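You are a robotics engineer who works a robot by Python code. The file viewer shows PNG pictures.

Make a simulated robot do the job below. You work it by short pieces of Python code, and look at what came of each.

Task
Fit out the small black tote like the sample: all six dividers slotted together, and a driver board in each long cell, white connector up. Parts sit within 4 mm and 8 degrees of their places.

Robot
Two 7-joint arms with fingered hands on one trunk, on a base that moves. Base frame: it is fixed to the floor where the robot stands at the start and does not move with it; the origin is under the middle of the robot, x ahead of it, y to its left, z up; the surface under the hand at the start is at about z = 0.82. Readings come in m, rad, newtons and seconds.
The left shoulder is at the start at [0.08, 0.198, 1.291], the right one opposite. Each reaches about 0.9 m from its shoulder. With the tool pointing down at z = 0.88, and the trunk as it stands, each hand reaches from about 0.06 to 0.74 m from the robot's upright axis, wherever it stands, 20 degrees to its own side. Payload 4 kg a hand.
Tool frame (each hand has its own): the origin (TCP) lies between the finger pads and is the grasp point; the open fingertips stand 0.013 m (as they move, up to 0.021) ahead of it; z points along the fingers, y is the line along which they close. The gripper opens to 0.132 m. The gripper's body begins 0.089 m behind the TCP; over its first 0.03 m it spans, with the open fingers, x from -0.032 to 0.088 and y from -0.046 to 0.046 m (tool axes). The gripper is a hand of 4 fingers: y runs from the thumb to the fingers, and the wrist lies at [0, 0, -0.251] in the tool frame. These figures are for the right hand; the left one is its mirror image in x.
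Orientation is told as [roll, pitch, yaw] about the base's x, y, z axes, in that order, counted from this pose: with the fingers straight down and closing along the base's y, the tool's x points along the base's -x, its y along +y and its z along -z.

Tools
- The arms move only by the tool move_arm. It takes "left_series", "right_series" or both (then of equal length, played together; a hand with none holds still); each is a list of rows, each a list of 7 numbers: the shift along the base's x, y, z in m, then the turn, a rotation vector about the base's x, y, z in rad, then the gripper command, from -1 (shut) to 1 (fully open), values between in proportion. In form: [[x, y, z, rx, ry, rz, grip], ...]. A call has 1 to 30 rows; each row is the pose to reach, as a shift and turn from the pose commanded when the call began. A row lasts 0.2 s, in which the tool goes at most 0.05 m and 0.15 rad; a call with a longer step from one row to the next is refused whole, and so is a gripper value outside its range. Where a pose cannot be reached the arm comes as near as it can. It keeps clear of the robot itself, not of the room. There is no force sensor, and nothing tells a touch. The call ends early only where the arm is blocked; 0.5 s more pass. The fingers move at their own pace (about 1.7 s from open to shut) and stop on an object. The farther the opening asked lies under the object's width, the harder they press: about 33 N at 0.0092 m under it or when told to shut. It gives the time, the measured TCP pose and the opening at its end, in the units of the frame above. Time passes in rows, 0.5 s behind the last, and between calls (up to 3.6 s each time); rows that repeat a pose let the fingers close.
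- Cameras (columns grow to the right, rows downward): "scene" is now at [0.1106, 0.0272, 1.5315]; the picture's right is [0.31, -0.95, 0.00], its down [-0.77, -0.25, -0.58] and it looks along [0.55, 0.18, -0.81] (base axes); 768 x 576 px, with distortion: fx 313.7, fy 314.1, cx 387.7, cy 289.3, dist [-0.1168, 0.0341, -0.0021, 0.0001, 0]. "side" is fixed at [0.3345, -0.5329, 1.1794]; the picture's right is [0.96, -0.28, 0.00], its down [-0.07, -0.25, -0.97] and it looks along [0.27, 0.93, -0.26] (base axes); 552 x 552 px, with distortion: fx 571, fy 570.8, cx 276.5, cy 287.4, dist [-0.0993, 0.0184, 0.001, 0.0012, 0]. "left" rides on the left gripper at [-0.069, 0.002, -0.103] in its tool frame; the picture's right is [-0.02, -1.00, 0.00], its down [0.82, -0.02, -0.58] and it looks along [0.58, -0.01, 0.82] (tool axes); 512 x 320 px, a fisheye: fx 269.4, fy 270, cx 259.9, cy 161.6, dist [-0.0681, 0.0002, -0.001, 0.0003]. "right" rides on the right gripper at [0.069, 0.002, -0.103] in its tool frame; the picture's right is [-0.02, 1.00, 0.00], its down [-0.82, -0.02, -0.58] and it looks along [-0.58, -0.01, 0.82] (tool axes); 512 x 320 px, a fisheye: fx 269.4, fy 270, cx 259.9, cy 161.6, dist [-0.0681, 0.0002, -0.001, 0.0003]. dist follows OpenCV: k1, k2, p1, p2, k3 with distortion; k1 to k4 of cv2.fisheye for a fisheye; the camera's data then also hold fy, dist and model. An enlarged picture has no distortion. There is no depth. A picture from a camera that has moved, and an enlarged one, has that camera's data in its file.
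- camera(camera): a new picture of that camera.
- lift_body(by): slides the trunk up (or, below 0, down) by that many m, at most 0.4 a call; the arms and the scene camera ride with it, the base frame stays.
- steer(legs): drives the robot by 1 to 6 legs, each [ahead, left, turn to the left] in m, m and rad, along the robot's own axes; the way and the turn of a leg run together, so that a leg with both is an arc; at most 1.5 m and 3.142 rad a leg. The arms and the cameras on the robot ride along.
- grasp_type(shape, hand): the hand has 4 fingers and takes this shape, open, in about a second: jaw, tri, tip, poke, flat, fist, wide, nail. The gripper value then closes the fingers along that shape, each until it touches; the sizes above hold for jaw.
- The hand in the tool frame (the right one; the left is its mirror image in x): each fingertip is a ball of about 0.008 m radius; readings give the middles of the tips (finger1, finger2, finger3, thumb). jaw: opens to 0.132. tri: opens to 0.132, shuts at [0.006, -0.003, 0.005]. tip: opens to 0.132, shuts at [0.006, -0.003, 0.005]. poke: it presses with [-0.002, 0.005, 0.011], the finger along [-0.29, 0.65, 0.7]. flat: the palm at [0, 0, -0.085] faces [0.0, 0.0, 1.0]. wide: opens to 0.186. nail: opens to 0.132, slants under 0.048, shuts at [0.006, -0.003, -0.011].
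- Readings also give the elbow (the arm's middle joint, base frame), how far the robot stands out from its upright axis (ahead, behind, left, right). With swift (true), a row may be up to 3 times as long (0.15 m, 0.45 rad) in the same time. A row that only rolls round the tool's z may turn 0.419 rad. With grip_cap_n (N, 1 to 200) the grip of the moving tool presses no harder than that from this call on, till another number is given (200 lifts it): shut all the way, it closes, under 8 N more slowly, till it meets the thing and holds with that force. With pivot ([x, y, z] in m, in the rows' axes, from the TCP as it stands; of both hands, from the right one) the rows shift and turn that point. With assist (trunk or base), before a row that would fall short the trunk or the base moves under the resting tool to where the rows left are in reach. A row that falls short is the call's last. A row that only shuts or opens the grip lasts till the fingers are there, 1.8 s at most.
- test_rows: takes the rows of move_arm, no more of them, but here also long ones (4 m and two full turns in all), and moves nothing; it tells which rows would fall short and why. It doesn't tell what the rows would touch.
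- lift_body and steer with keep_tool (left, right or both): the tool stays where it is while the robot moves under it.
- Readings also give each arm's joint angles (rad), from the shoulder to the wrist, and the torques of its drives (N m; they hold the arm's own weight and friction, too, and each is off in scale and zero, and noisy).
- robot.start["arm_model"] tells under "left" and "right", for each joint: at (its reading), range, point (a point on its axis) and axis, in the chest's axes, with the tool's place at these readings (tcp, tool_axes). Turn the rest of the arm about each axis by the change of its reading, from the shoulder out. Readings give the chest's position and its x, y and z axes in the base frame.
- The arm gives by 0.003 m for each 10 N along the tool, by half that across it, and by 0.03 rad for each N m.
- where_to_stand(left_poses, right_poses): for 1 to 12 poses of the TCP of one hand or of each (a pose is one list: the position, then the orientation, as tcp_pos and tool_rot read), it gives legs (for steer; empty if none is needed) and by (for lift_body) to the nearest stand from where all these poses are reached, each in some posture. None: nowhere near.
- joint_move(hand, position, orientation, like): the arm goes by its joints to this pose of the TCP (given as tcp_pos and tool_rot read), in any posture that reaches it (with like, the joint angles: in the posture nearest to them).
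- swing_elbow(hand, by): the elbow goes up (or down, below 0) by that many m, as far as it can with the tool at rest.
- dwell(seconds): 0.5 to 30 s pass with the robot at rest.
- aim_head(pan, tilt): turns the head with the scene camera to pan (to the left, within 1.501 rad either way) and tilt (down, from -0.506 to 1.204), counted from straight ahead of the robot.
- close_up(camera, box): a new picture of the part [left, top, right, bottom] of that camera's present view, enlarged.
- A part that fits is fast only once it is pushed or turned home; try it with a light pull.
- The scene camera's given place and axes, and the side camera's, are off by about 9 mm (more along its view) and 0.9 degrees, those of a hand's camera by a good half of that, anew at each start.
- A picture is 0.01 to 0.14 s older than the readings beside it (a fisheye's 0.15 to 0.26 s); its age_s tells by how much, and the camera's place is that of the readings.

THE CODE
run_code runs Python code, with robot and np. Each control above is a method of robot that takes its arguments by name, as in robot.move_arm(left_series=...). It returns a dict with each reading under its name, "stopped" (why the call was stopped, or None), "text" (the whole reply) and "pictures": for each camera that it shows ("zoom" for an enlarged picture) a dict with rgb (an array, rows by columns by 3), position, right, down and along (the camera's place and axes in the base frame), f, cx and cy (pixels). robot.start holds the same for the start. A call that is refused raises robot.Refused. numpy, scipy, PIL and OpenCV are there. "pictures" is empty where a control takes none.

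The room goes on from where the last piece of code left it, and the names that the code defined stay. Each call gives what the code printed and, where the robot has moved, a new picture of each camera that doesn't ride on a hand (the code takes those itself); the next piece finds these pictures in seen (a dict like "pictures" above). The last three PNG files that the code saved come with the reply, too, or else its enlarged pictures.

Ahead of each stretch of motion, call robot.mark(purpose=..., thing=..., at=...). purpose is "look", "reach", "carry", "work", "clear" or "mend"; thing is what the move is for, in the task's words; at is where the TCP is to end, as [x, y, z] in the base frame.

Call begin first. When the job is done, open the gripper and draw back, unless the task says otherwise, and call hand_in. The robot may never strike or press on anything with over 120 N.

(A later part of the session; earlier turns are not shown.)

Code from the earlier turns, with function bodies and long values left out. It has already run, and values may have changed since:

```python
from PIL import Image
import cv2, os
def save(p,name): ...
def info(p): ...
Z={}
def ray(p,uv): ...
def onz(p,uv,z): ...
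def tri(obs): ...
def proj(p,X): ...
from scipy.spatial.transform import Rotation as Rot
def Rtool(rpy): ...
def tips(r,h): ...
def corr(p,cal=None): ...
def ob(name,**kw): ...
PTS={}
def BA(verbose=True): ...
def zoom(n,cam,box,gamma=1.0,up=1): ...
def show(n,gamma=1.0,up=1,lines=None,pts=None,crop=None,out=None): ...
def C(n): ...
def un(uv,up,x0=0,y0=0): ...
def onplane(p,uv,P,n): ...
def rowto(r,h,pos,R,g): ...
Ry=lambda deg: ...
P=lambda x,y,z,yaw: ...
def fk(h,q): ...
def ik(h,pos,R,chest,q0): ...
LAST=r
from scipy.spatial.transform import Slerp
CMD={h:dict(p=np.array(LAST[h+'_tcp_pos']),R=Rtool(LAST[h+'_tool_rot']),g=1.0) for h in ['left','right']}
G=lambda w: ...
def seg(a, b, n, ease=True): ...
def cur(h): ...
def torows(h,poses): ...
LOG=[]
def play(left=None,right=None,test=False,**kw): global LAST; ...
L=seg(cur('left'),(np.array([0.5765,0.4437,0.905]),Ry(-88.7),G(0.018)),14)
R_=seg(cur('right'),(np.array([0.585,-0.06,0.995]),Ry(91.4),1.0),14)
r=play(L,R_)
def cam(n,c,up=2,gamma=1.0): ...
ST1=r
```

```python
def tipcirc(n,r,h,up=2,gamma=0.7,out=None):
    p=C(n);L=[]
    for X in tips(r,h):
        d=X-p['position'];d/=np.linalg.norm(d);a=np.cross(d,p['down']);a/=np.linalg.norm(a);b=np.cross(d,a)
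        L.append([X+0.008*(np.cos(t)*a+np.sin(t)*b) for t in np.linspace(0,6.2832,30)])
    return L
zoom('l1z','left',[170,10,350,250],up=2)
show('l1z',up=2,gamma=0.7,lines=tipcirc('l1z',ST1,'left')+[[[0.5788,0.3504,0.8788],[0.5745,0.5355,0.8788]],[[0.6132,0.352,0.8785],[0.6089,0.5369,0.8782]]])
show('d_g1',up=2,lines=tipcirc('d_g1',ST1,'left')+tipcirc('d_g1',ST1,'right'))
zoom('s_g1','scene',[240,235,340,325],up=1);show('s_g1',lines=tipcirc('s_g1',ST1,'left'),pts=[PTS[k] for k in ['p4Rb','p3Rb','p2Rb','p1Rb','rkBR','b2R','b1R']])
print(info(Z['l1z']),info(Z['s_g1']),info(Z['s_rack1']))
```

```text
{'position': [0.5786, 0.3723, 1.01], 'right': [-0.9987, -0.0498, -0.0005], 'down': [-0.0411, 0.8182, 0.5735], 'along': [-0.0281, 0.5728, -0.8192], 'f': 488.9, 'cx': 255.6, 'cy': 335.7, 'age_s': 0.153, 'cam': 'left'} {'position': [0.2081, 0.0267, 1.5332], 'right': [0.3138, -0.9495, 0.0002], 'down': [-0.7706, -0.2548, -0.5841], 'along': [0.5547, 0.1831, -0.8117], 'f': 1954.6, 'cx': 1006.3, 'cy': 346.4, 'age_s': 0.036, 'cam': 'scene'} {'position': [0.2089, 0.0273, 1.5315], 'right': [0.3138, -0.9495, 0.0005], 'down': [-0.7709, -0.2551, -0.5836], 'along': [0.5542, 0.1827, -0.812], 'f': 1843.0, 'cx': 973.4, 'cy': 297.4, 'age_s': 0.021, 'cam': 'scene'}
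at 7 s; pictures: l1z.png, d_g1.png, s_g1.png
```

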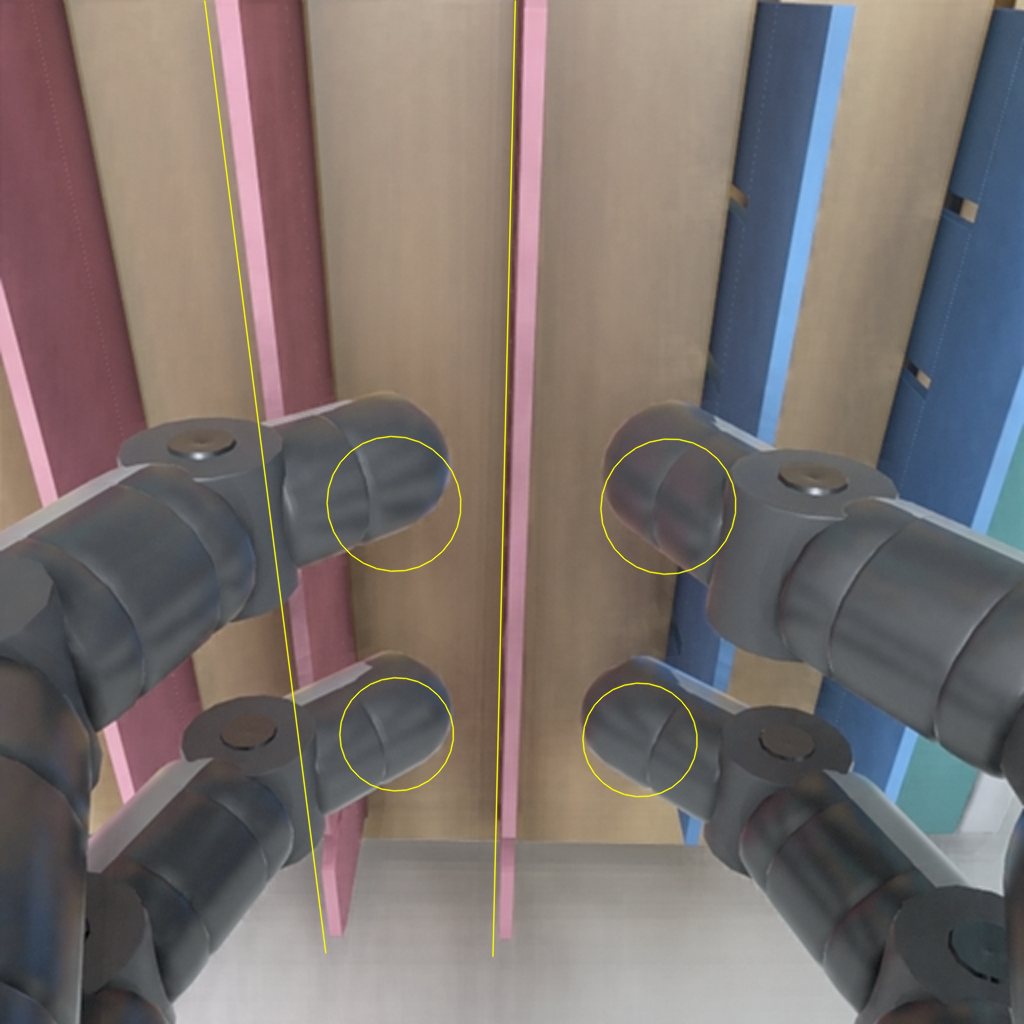

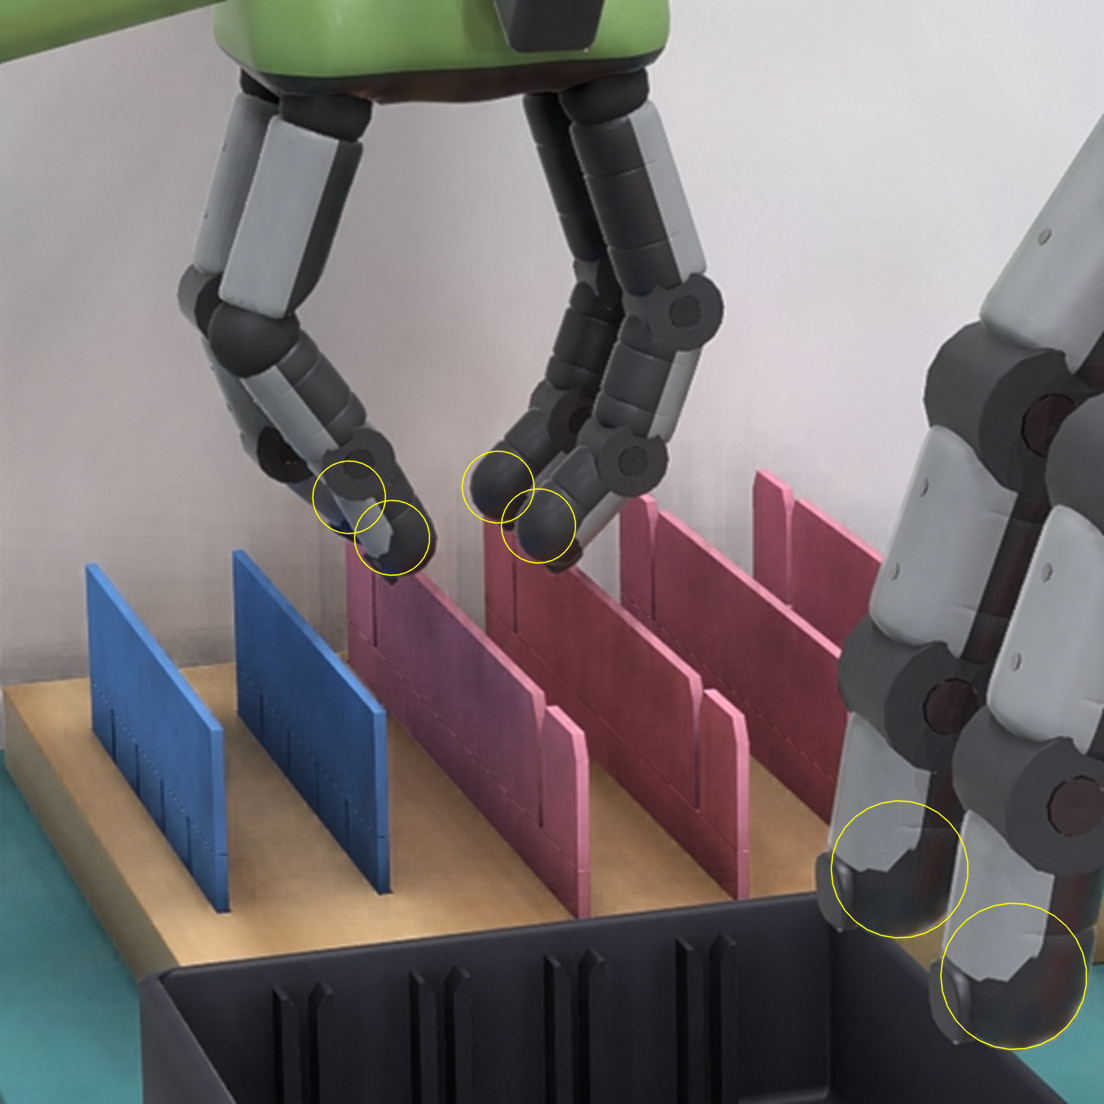

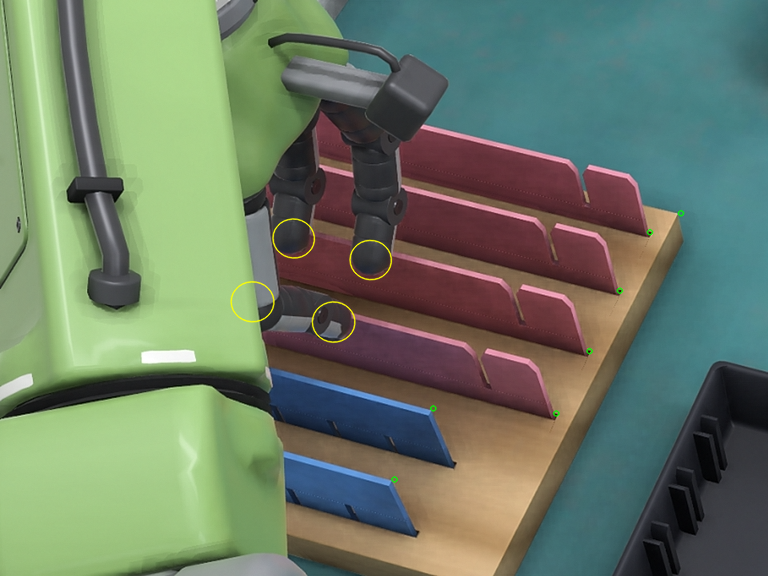

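```python
pg=np.array([0.5767,0.4467,0.8775])
L=seg(cur('left'),(pg,Ry(-88.7),G(0.012)),4)+[(pg,Ry(-88.7),G(0.012)),(pg,Ry(-88.7),-1),(pg,Ry(-88.7),-1)]
r=play(L);ST2=r
zoom('l2z','left',[170,10,350,250],up=2,gamma=0.8);zoom('d_g2','side',[210,260,302,352],up=2);zoom('s_g2','scene',[240,245,340,325])
```

```text
left tcp [0.5739, 0.4462, 0.8807] rot [0.0, -0.006, -1.548] err mm [-2.8 -0.5  3.2] mrad [-6.  -0.1  0.1] open 0.0005 
  tips [[-0.0176, 0.0061, 0.0035], [0.018, 0.0057, 0.0036], [0.0179, -0.0049, 0.0037], [-0.018, -0.0049, 0.0037]] 
  q [0.562, 0.01, 1.021, 0.864, 0.941, -2.433, 0.396] tq [0.27, 11.99, 12.88, 6.18, 0.03, -0.01, 0.01]
t 9.6 stopped None chest [0.101, 0.0011, 1.2925] pics []
at 10 s; pictures: scene, side, l2z.png, d_g2.png, s_g2.png
```

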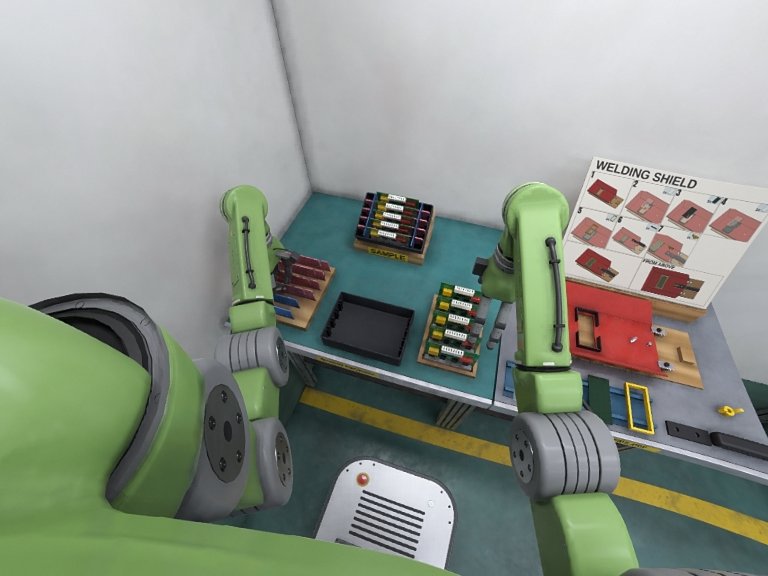

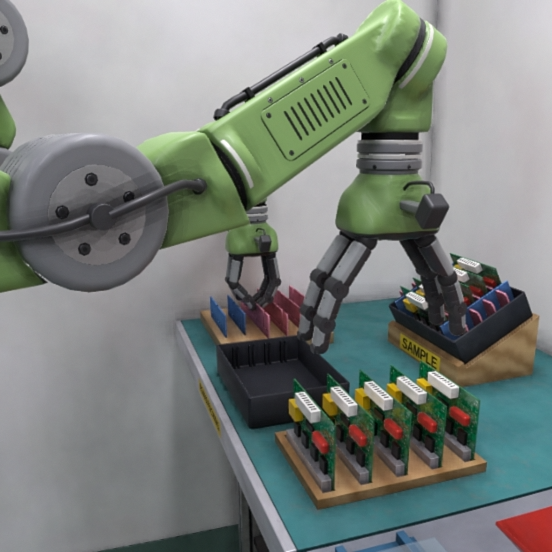

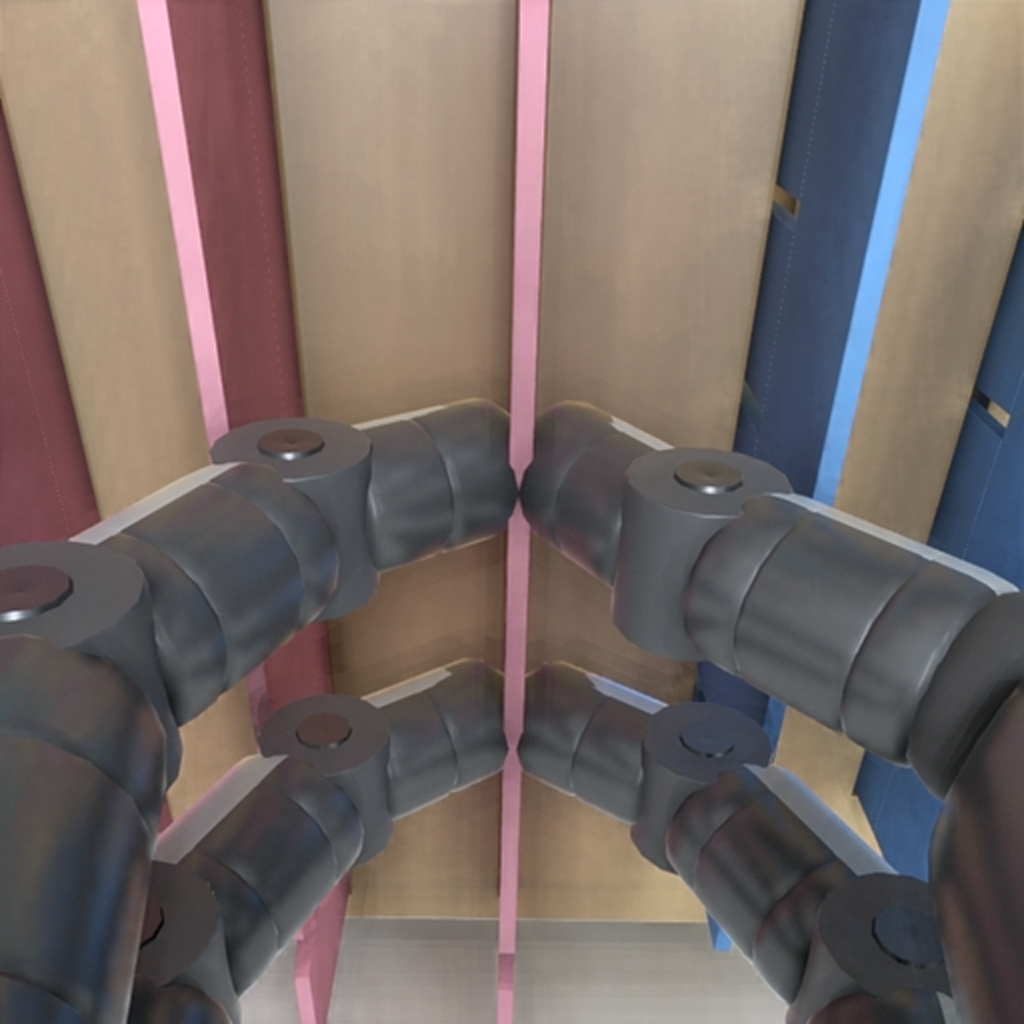

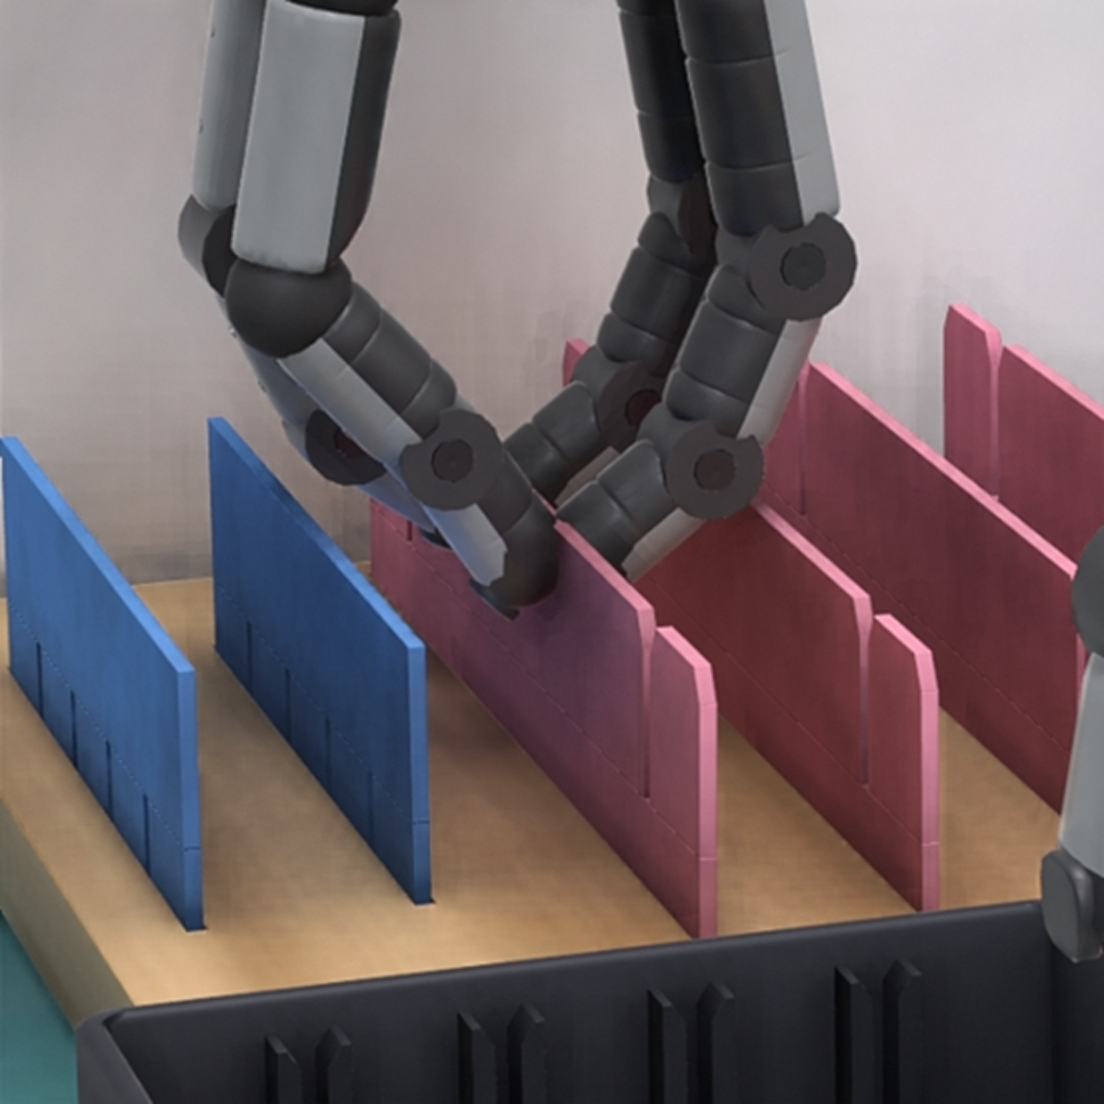

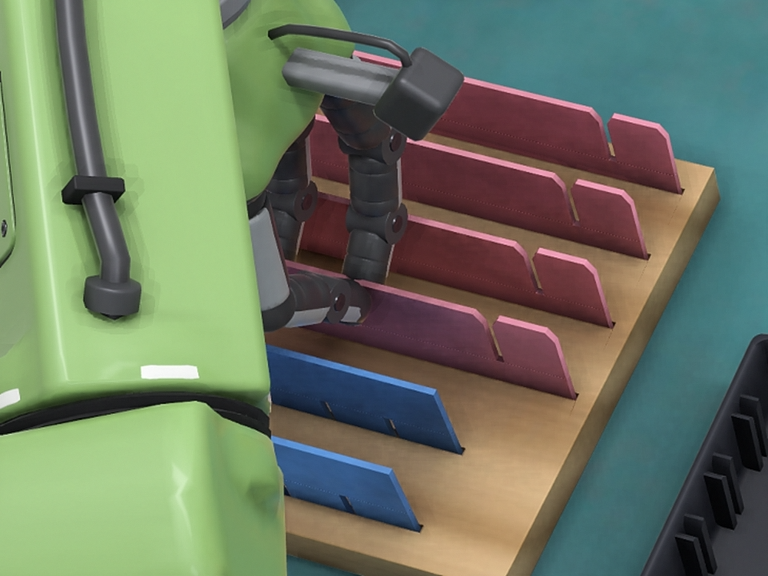

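```python
def path(h,wps,g=None,vmax=0.04,wmax=0.12,rc=0.02,v0=0.012,v1=0.012,acc=0.012):
    """flowing path through wps [(p,R)], corners rounded; returns poses"""
    p0,R0_,g0=cur(h);P=[p0]+[np.array(w[0],float) for w in wps];Rs=[R0_]+[w[1] for w in wps]
    gs=[g0]+[(w[2] if len(w)>2 else (g0 if g is None else g)) for w in wps]
    sl=Slerp(np.arange(len(P)),Rot.from_matrix(Rs))
    lin=lambda u:np.array([np.interp(u,np.arange(len(P)),np.array(P)[:,k]) for k in range(3)])
    ln=[max(np.linalg.norm(P[i+1]-P[i]),1e-6) for i in range(len(P)-1)]
    U=np.linspace(0,len(P)-1,400*(len(P)-1)+1);X=lin(U).T
    for i in range(1,len(P)-1):
        a=min(rc/ln[i-1],0.5);b=min(rc/ln[i],0.5);m=(U>=i-a)&(U<=i+b);t=np.where(U[m]<i,0.5*(U[m]-i+a)/a,0.5+0.5*(U[m]-i)/b)[:,None]
        X[m]=(1-t)**2*lin(i-a)+2*t*(1-t)*P[i]+t**2*lin(i+b)
    RR=sl(U);dr=np.linalg.norm((RR[1:]*RR[:-1].inv()).as_rotvec(),axis=1);dp=np.linalg.norm(np.diff(X,axis=0),axis=1)
    ds=np.maximum(dp,dr*vmax/wmax)+1e-12;s=np.r_[0,np.cumsum(ds)];sm=(s[1:]+s[:-1])/2
    v=np.minimum(vmax,np.minimum(np.sqrt(v0**2+2*acc*sm),np.sqrt(v1**2+2*acc*(s[-1]-sm))))
    T=np.r_[0,np.cumsum(ds/v)];n=max(1,int(np.ceil(T[-1])))
    out=[]
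    for k in range(1,n+1):
        j=min(np.searchsorted(T,T[-1]*k/n-1e-9),len(U)-1);out.append((X[j],RR[j].as_matrix(),gs[int(np.ceil(U[j]-1e-9))]))
    return out
TC=np.array([0.5462,0.1852]);TY=1.15
def tote(u,v,z=0.0):
    a=np.radians(TY);return np.array([TC[0]+u*np.cos(a)-v*np.sin(a),TC[1]+u*np.sin(a)+v*np.cos(a),z])
off=pg-np.array([0.5765,0.4432,0]) # commanded TCP minus divider centre
tg=tote(0.0393,0)+off
robot.mark(purpose='carry',thing='pink divider',at=[float(v) for v in tg])
L=path('left',[(pg+[0,0,0.06],Ry(-88.7)),(tg+[0,0,0.06],Ry(-90+TY)),(tg+[0,0,0.047],Ry(-90+TY))],rc=0.025,v0=0.006)
print(len(L),[np.round(l[0],3).tolist() for l in L])
r=play(L);ST3=r
zoom('l3z','left',[170,60,350,310],up=2,gamma=0.6);zoom('d_3','side',[235,300,350,415],up=2,gamma=0.6);zoom('s_3','scene',[310,270,430,365],gamma=0.6)
```

```text
10 [[0.577, 0.447, 0.89], [0.577, 0.447, 0.913], [0.577, 0.426, 0.937], [0.579, 0.386, 0.938], [0.58, 0.346, 0.938], [0.582, 0.307, 0.938], [0.583, 0.267, 0.938], [0.584, 0.228, 0.938], [0.585, 0.198, 0.936], [0.586, 0.189, 0.924]]
left tcp [0.5838, 0.1877, 0.9259] rot [0.0, 0.0, -1.555] err mm [-1.9 -1.8  1.4] mrad [ 0.   0.  -4.3] open 0.0005 
  tips [[-0.0176, 0.0061, 0.0035], [0.018, 0.0057, 0.0036], [0.0179, -0.0049, 0.0037], [-0.018, -0.0049, 0.0037]] 
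  q [-0.026, -0.377, 1.527, 0.805, 1.026, -2.552, 1.068] tq [0.01, 8.45, 13.15, 5.81, 0.06, 0.08, -0.03]
t 12.2 stopped None chest [0.1006, 0.0015, 1.2912] pics []
at 12 s; pictures: scene, side, l3z.png, d_3.png, s_3.png
```

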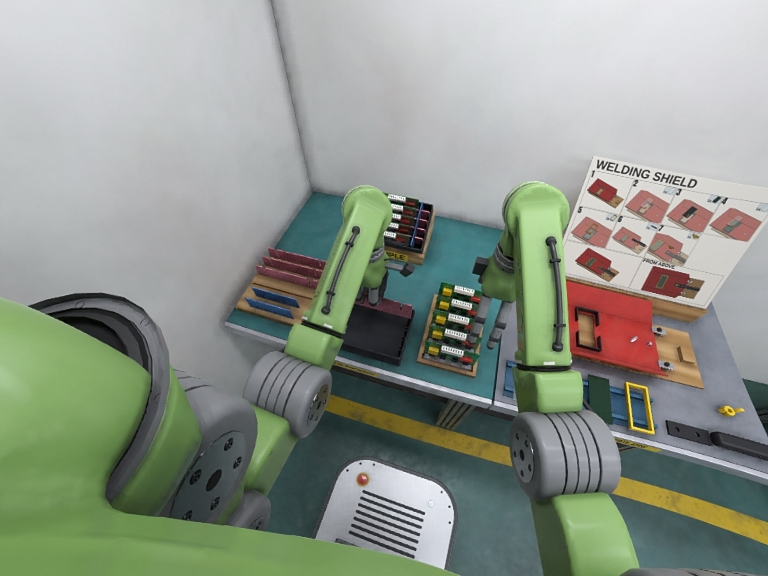

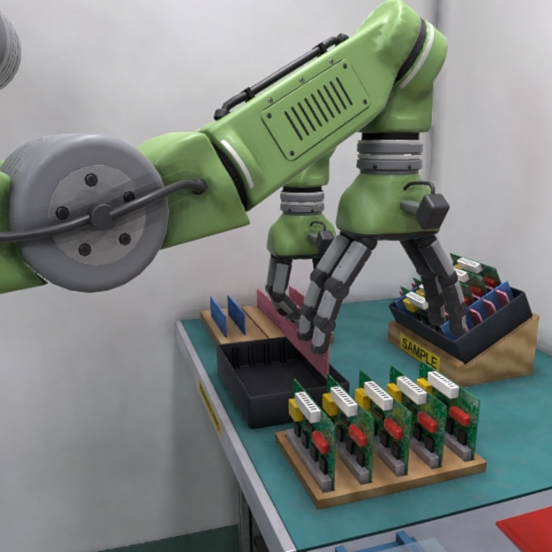

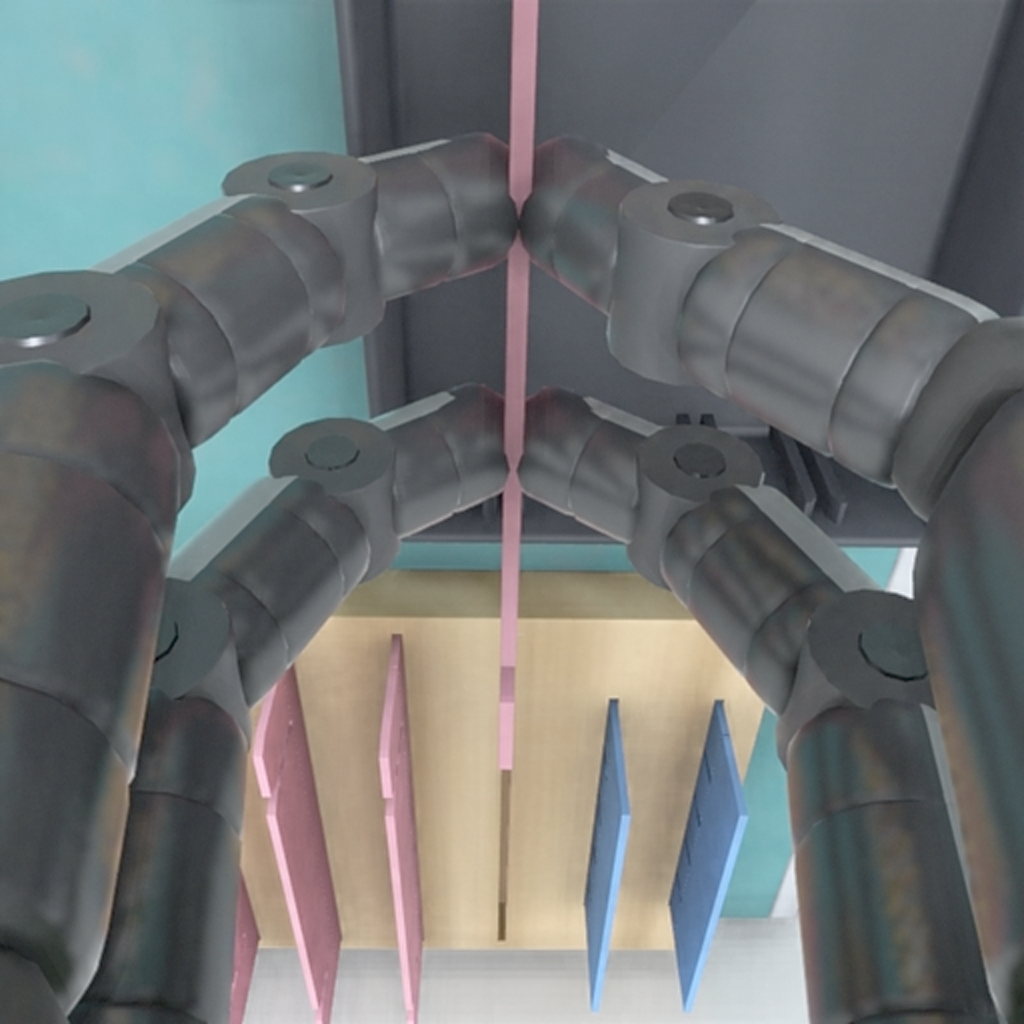

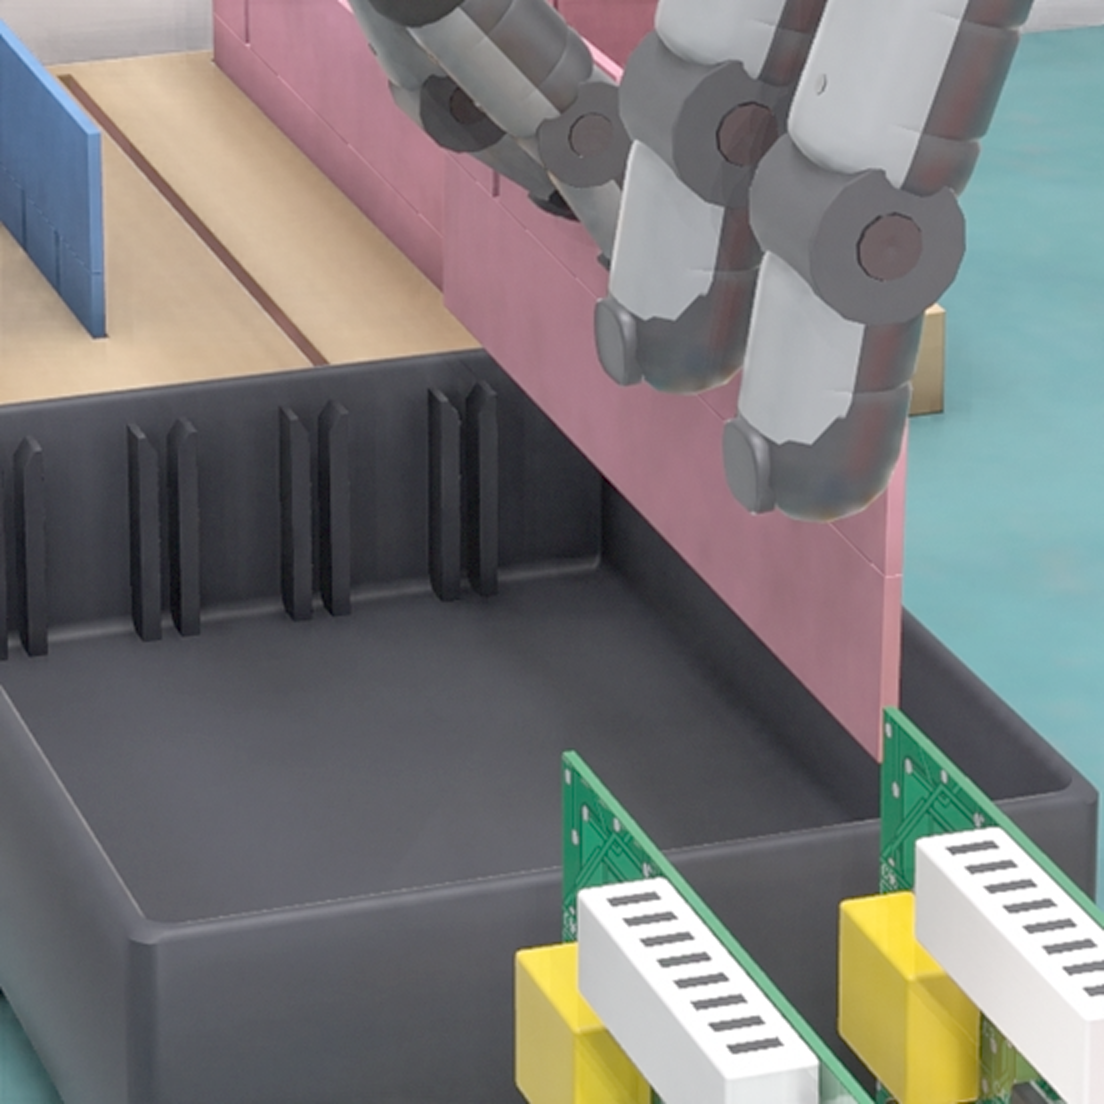

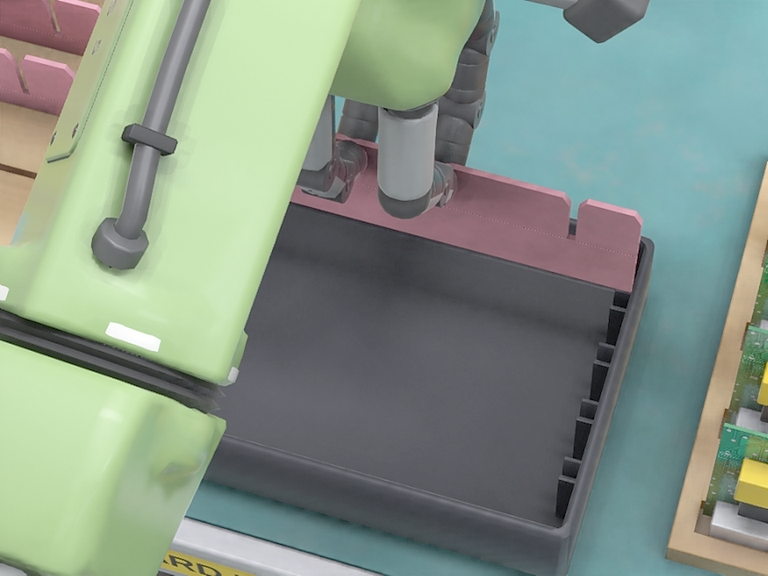

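```python
show('s_3',gamma=0.55,up=5,crop=(540,190,680,400),out='a')
zoom('r3z','right',[215,130,300,215],up=2,gamma=0.6)
zoom('l3y','left',[215,180,300,265],up=2,gamma=0.5)
```

```text
at 12 s; pictures: a.png, r3z.png, l3y.png
```

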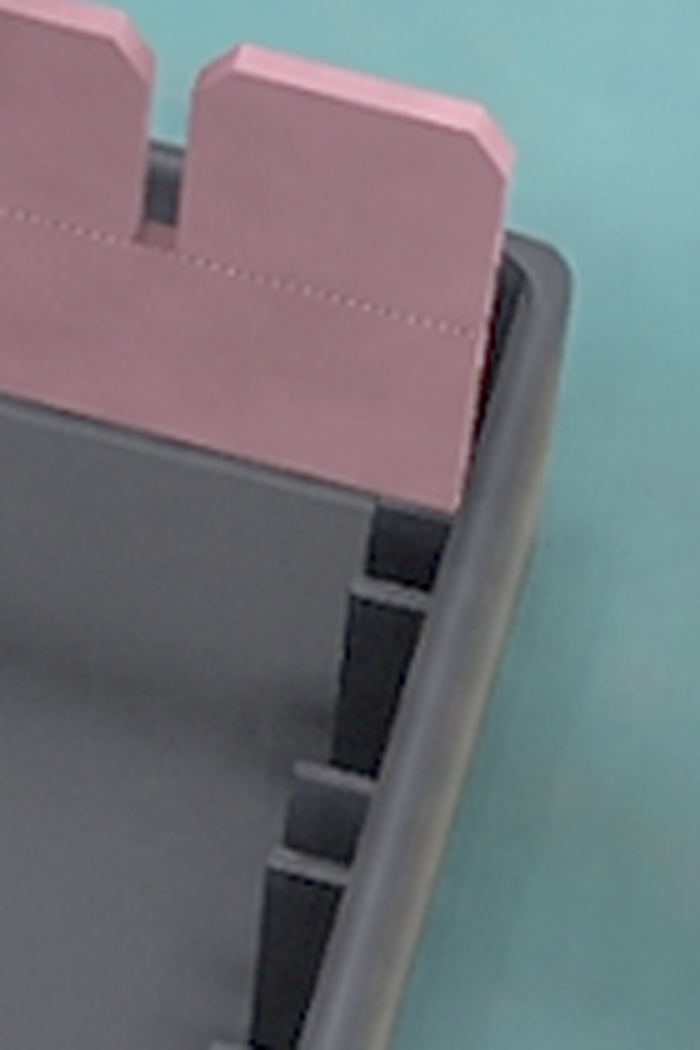

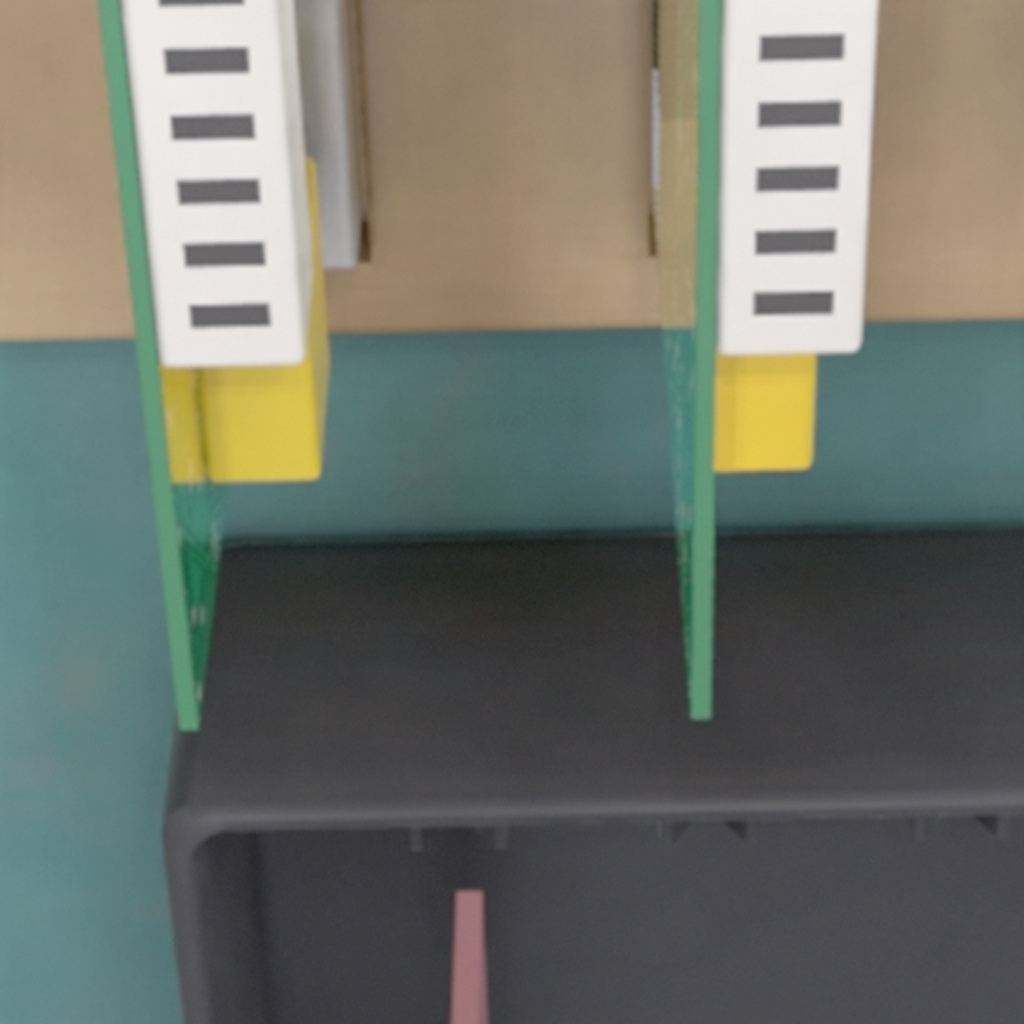

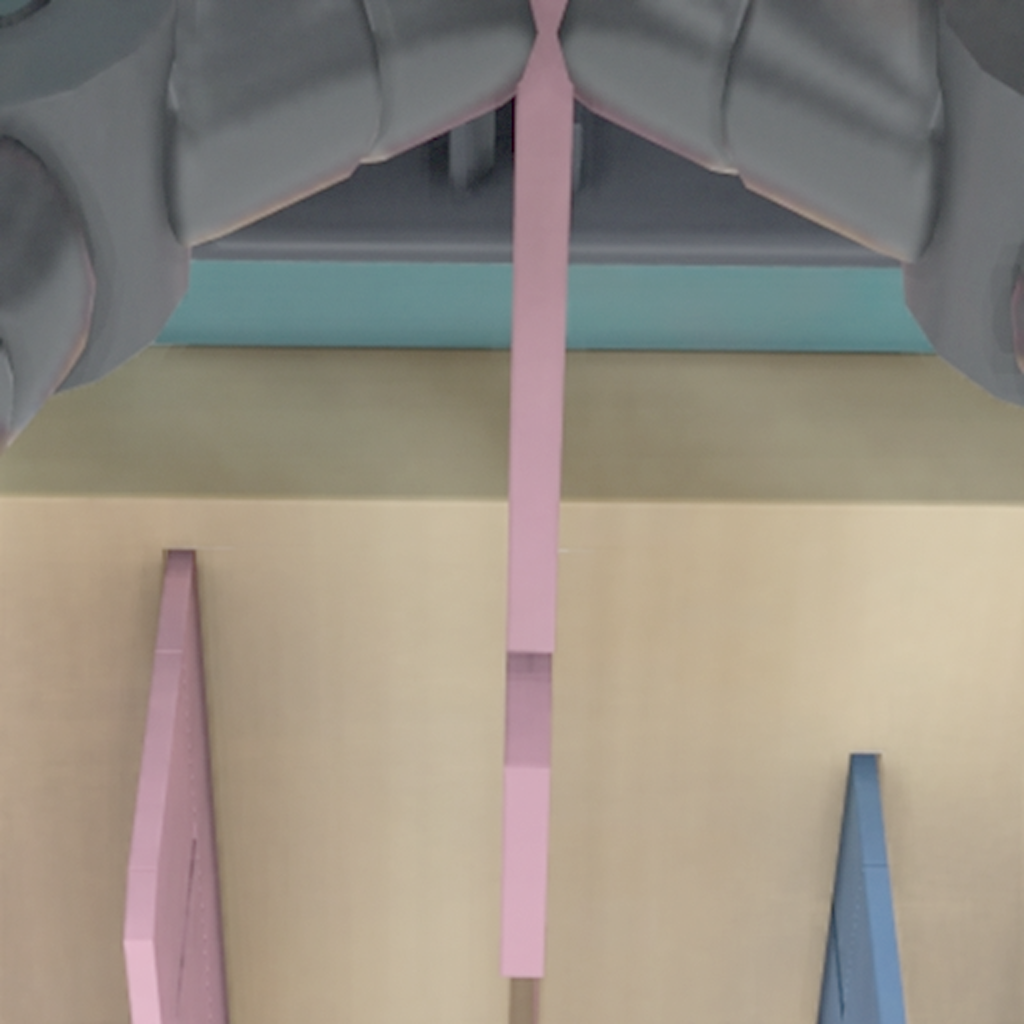

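```python
SL=np.array([-1.5,-0.5,0.5,1.5])*0.0262
def tloc(X):
    a=np.radians(TY);d=np.array(X)[:2]-TC;return np.array([d[0]*np.cos(a)+d[1]*np.sin(a),-d[0]*np.sin(a)+d[1]*np.cos(a),X[2]])
def refoff(n,refs):
    d=np.array([np.array(uv)-proj(C(n),X)[0] for X,uv in refs]);print(n,'ref offsets',d.round(1).tolist());return d.mean(0)
ZG=0.8587
os_=refoff('s_3',[(tote(SL[3]-.00435,-.0891,ZG),un((351,583),5,540,190)),(tote(SL[2]+.00435,-.0891,ZG),un((296,766),5,540,190)),(tote(SL[2]-.00435,-.0891,ZG),un((270,856),5,540,190))])
od=refoff('d_3',[(tote(SL[3]-.00435,.096,ZG),un((431,389),2)),(tote(SL[3]+.00435,.096,ZG),un((483,382),2)),(tote(SL[2]-.00435,.096,ZG),un((282,406),2)),(tote(SL[2]+.00435,.096,ZG),un((334,400),2))])
or_=refoff('r3z',[(tote(SL[3]+.00435,-.0891,ZG),un((417,850),2)),(tote(SL[3]-.00435,-.0891,ZG),un((501,848),2))])
X,e=tri([(C('s_3'),un((456,512),5,540,190)-os_),(C('d_3'),un((879,760),2)-od)]);print('near bottom',tloc(X),e)
X,e=tri([(C('s_3'),un((456,512),5,540,190)-os_),(C('d_3'),un((879,760),2)-od),(C('r3z'),un((484,890),2)-or_)]);print('near bottom3',tloc(X),e)
X2,e=tri([(C('s_3'),un((480,335),5,540,190)-os_),(C('d_3'),un((885,575),2)-od)]);print('near mid',tloc(X2),e)
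print('far bottom',tloc(onplane(C('d_3'),un((443,305),2)-od,X+[0,0.1905,0],np.array([-0.02,1,0]))))
print('slot front face u',SL[3]-0.00125)
print('rim inner', [tloc(onz(C('s_3'),un(uv,5,540,190)-os_,0.8645)) for uv in [(429,610),(376,780),(305,1030)]])
print('rim outer', [tloc(onz(C('s_3'),un(uv,5,540,190)-os_,0.8635)) for uv in [(545,470),(485,700),(395,1030)]])
```

```text
s_3 ref offsets [[-1.9, -0.5], [-1.9, -0.1], [-1.5, -0.4]]
d_3 ref offsets [[-0.8, -0.2], [0.7, -0.8], [-0.8, -0.4], [0.3, -0.5]]
r3z ref offsets [[3.9, 16.7], [4.2, 16.3]]
near bottom [ 0.0361 -0.0967  0.8728] [np.float64(0.00017302031247378024), np.float64(0.0001730203124736833)]
near bottom3 [ 0.0362 -0.0967  0.8727] [np.float64(0.00024740941826199327), np.float64(0.00014094246614645468), np.float64(0.00015273210029574443)]
near mid [ 0.0365 -0.0967  0.8997] [np.float64(0.00010998884257658839), np.float64(0.00010998884257657674)]
far bottom [0.0362 0.0938 0.8742]
slot front face u 0.03805
rim inner [array([ 0.0312, -0.0962,  0.8645]), array([ 0.0149, -0.0961,  0.8645]), array([-0.0083, -0.0963,  0.8645])]
rim outer [array([ 0.0472, -0.102 ,  0.8635]), array([ 0.025 , -0.1026,  0.8635]), array([-0.0057, -0.1031,  0.8635])]
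at 12 s; pictures: none, as the robot has not moved
```

```python
def multi(items,out):
    ims=[]
    for n,crop,up,gm in items:
        im=(255*(Z[n]['rgb']/255.)**gm).astype(np.uint8)[crop[1]:crop[3],crop[0]:crop[2]];ims.append(cv2.resize(im,None,fx=up,fy=up,interpolation=cv2.INTER_CUBIC))
    H=max(i.shape[0] for i in ims);Image.fromarray(np.hstack([np.pad(i,((0,H-i.shape[0]),(0,0),(0,0))) for i in ims])).save(out+'.png')
multi([('s_rack1',(130,195,220,285),6,0.8),('s_rack1',(470,285,560,375),6,0.8)],'a')
multi([('s_tote1',(90,170,200,340),5,0.5),('s_tote1',(540,270,650,440),5,0.5)],'b')
```

```text
at 12 s; pictures: a.png, b.png
```

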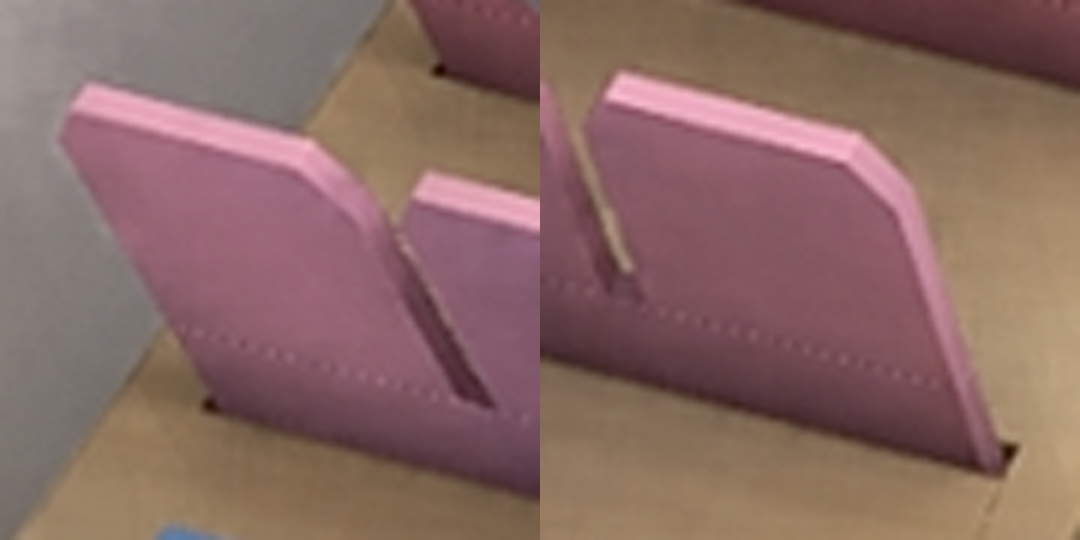

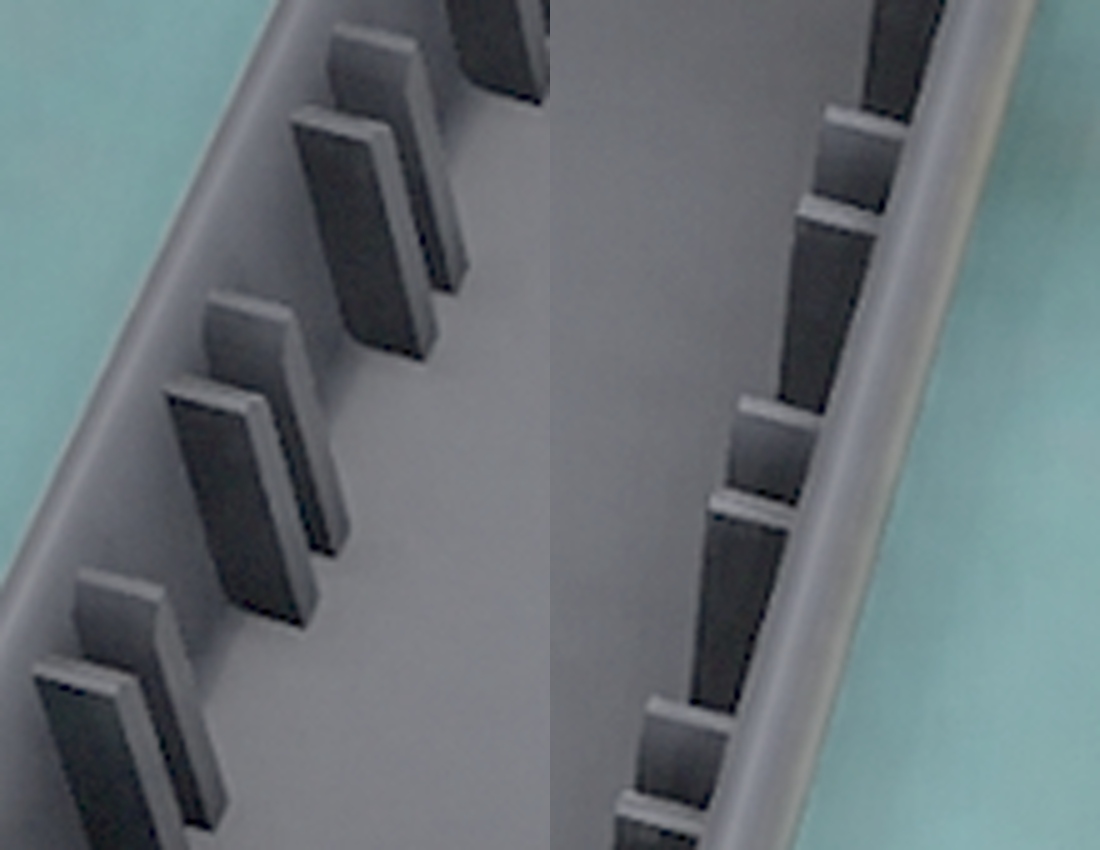

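```python
a=onz(C('s_rack1'),un((218,407),6,130,195),0.840);b=onz(C('s_rack1'),un((983-540,470),6,470,285),0.840);print(a,b,np.linalg.norm(a-b))
a=onz(C('s_rack1'),un((58,137),6,130,195),0.8745);b=onz(C('s_rack1'),un((896-540,212),6,470,285),0.8745);print(a,b,np.linalg.norm(a-b))
a=onz(C('s_rack1'),un((457,400),6,130,195),0.8515);b=onz(C('s_rack1'),un((495,408),6,130,195),0.8515);print('slot',a,b)
a=onz(C('s_rack1'),un((610-540,293),6,470,285),0.8515);b=onz(C('s_rack1'),un((645-540,302),6,470,285),0.8515);print('slot',a,b)
for uv in [(36,667),(121,687),(166,385),(251,403),(292,115),(376,132)]: print(tloc(onz(C('s_tote1'),un(uv,5,90,170),ZG)))
for uv in [(617,800),(710,500),(799,207)]: print(tloc(onz(C('s_tote1'),un((uv[0]-550,uv[1]),5,540,270),ZG)))
```

```text
[0.5726 0.5395 0.84  ] [0.5766 0.349  0.84  ] 0.19046866429697215
[0.5724 0.5391 0.8745] [0.5763 0.3488 0.8745] 0.19040220921256115
slot [0.5727 0.5142 0.8515] [0.5729 0.511  0.8515]
slot [0.5761 0.3768 0.8515] [0.5762 0.374  0.8515]
[-0.0446  0.096   0.8587]
[-0.0443  0.089   0.8587]
[-0.0183  0.0962  0.8587]
[-0.0178  0.0891  0.8587]
[0.0079 0.0963 0.8587]
[0.0084 0.0892 0.8587]
[-0.0438 -0.0886  0.8587]
[-0.0179 -0.0887  0.8587]
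[ 0.0083 -0.0887  0.8587]
at 12 s; pictures: none, as the robot has not moved
```

```python
def tvec(du,dv,dz=0): return tote(du,dv,dz)-tote(0,0,0)
def nudge(h,d,n=2,dyaw=0,g=None,rv=None,**kw):
    p,R,g0=cur(h);Rn=Rot.from_rotvec(rv if rv is not None else [0,0,np.radians(dyaw)]).as_matrix()@R
    return play(**{h:seg((p,R,g0),(p+d,Rn,g0 if g is None else g),n)},**kw)
r=nudge('left',tvec(0.0016,0.0013,-0.006));ST4=r
zoom('s_4','scene',[310,270,430,365]);zoom('d_4','side',[235,300,350,415]);zoom('r4z','right',[215,170,300,255]);zoom('l4y','left',[215,180,300,265])
show('s_4',gamma=0.55,up=5,crop=(540,190,680,400),out='a');show('d_4',gamma=0.6,up=2,out='b')
multi([('r4z',(128,100,384,400),2,0.6),('l4y',(128,0,384,300),2,0.5)],'c')
```

```text
left tcp [0.5853, 0.1878, 0.9211] rot [0.0, 0.0, -1.554] err mm [-2.  -3.   2.6] mrad [ 0.   0.  -3.3] open 0.0005 
  tips [[-0.0176, 0.0061, 0.0035], [0.018, 0.0057, 0.0036], [0.0179, -0.0049, 0.0037], [-0.018, -0.0049, 0.0037]] 
  q [-0.024, -0.365, 1.499, 0.81, 1.009, -2.531, 1.051] tq [-0.19, 8.74, 13.8, 5.96, 0.06, 0.05, -0.03]
t 12.9 stopped None chest [0.1006, 0.0014, 1.2912] pics []
at 13 s; pictures: scene, side, a.png, b.png, c.png
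```

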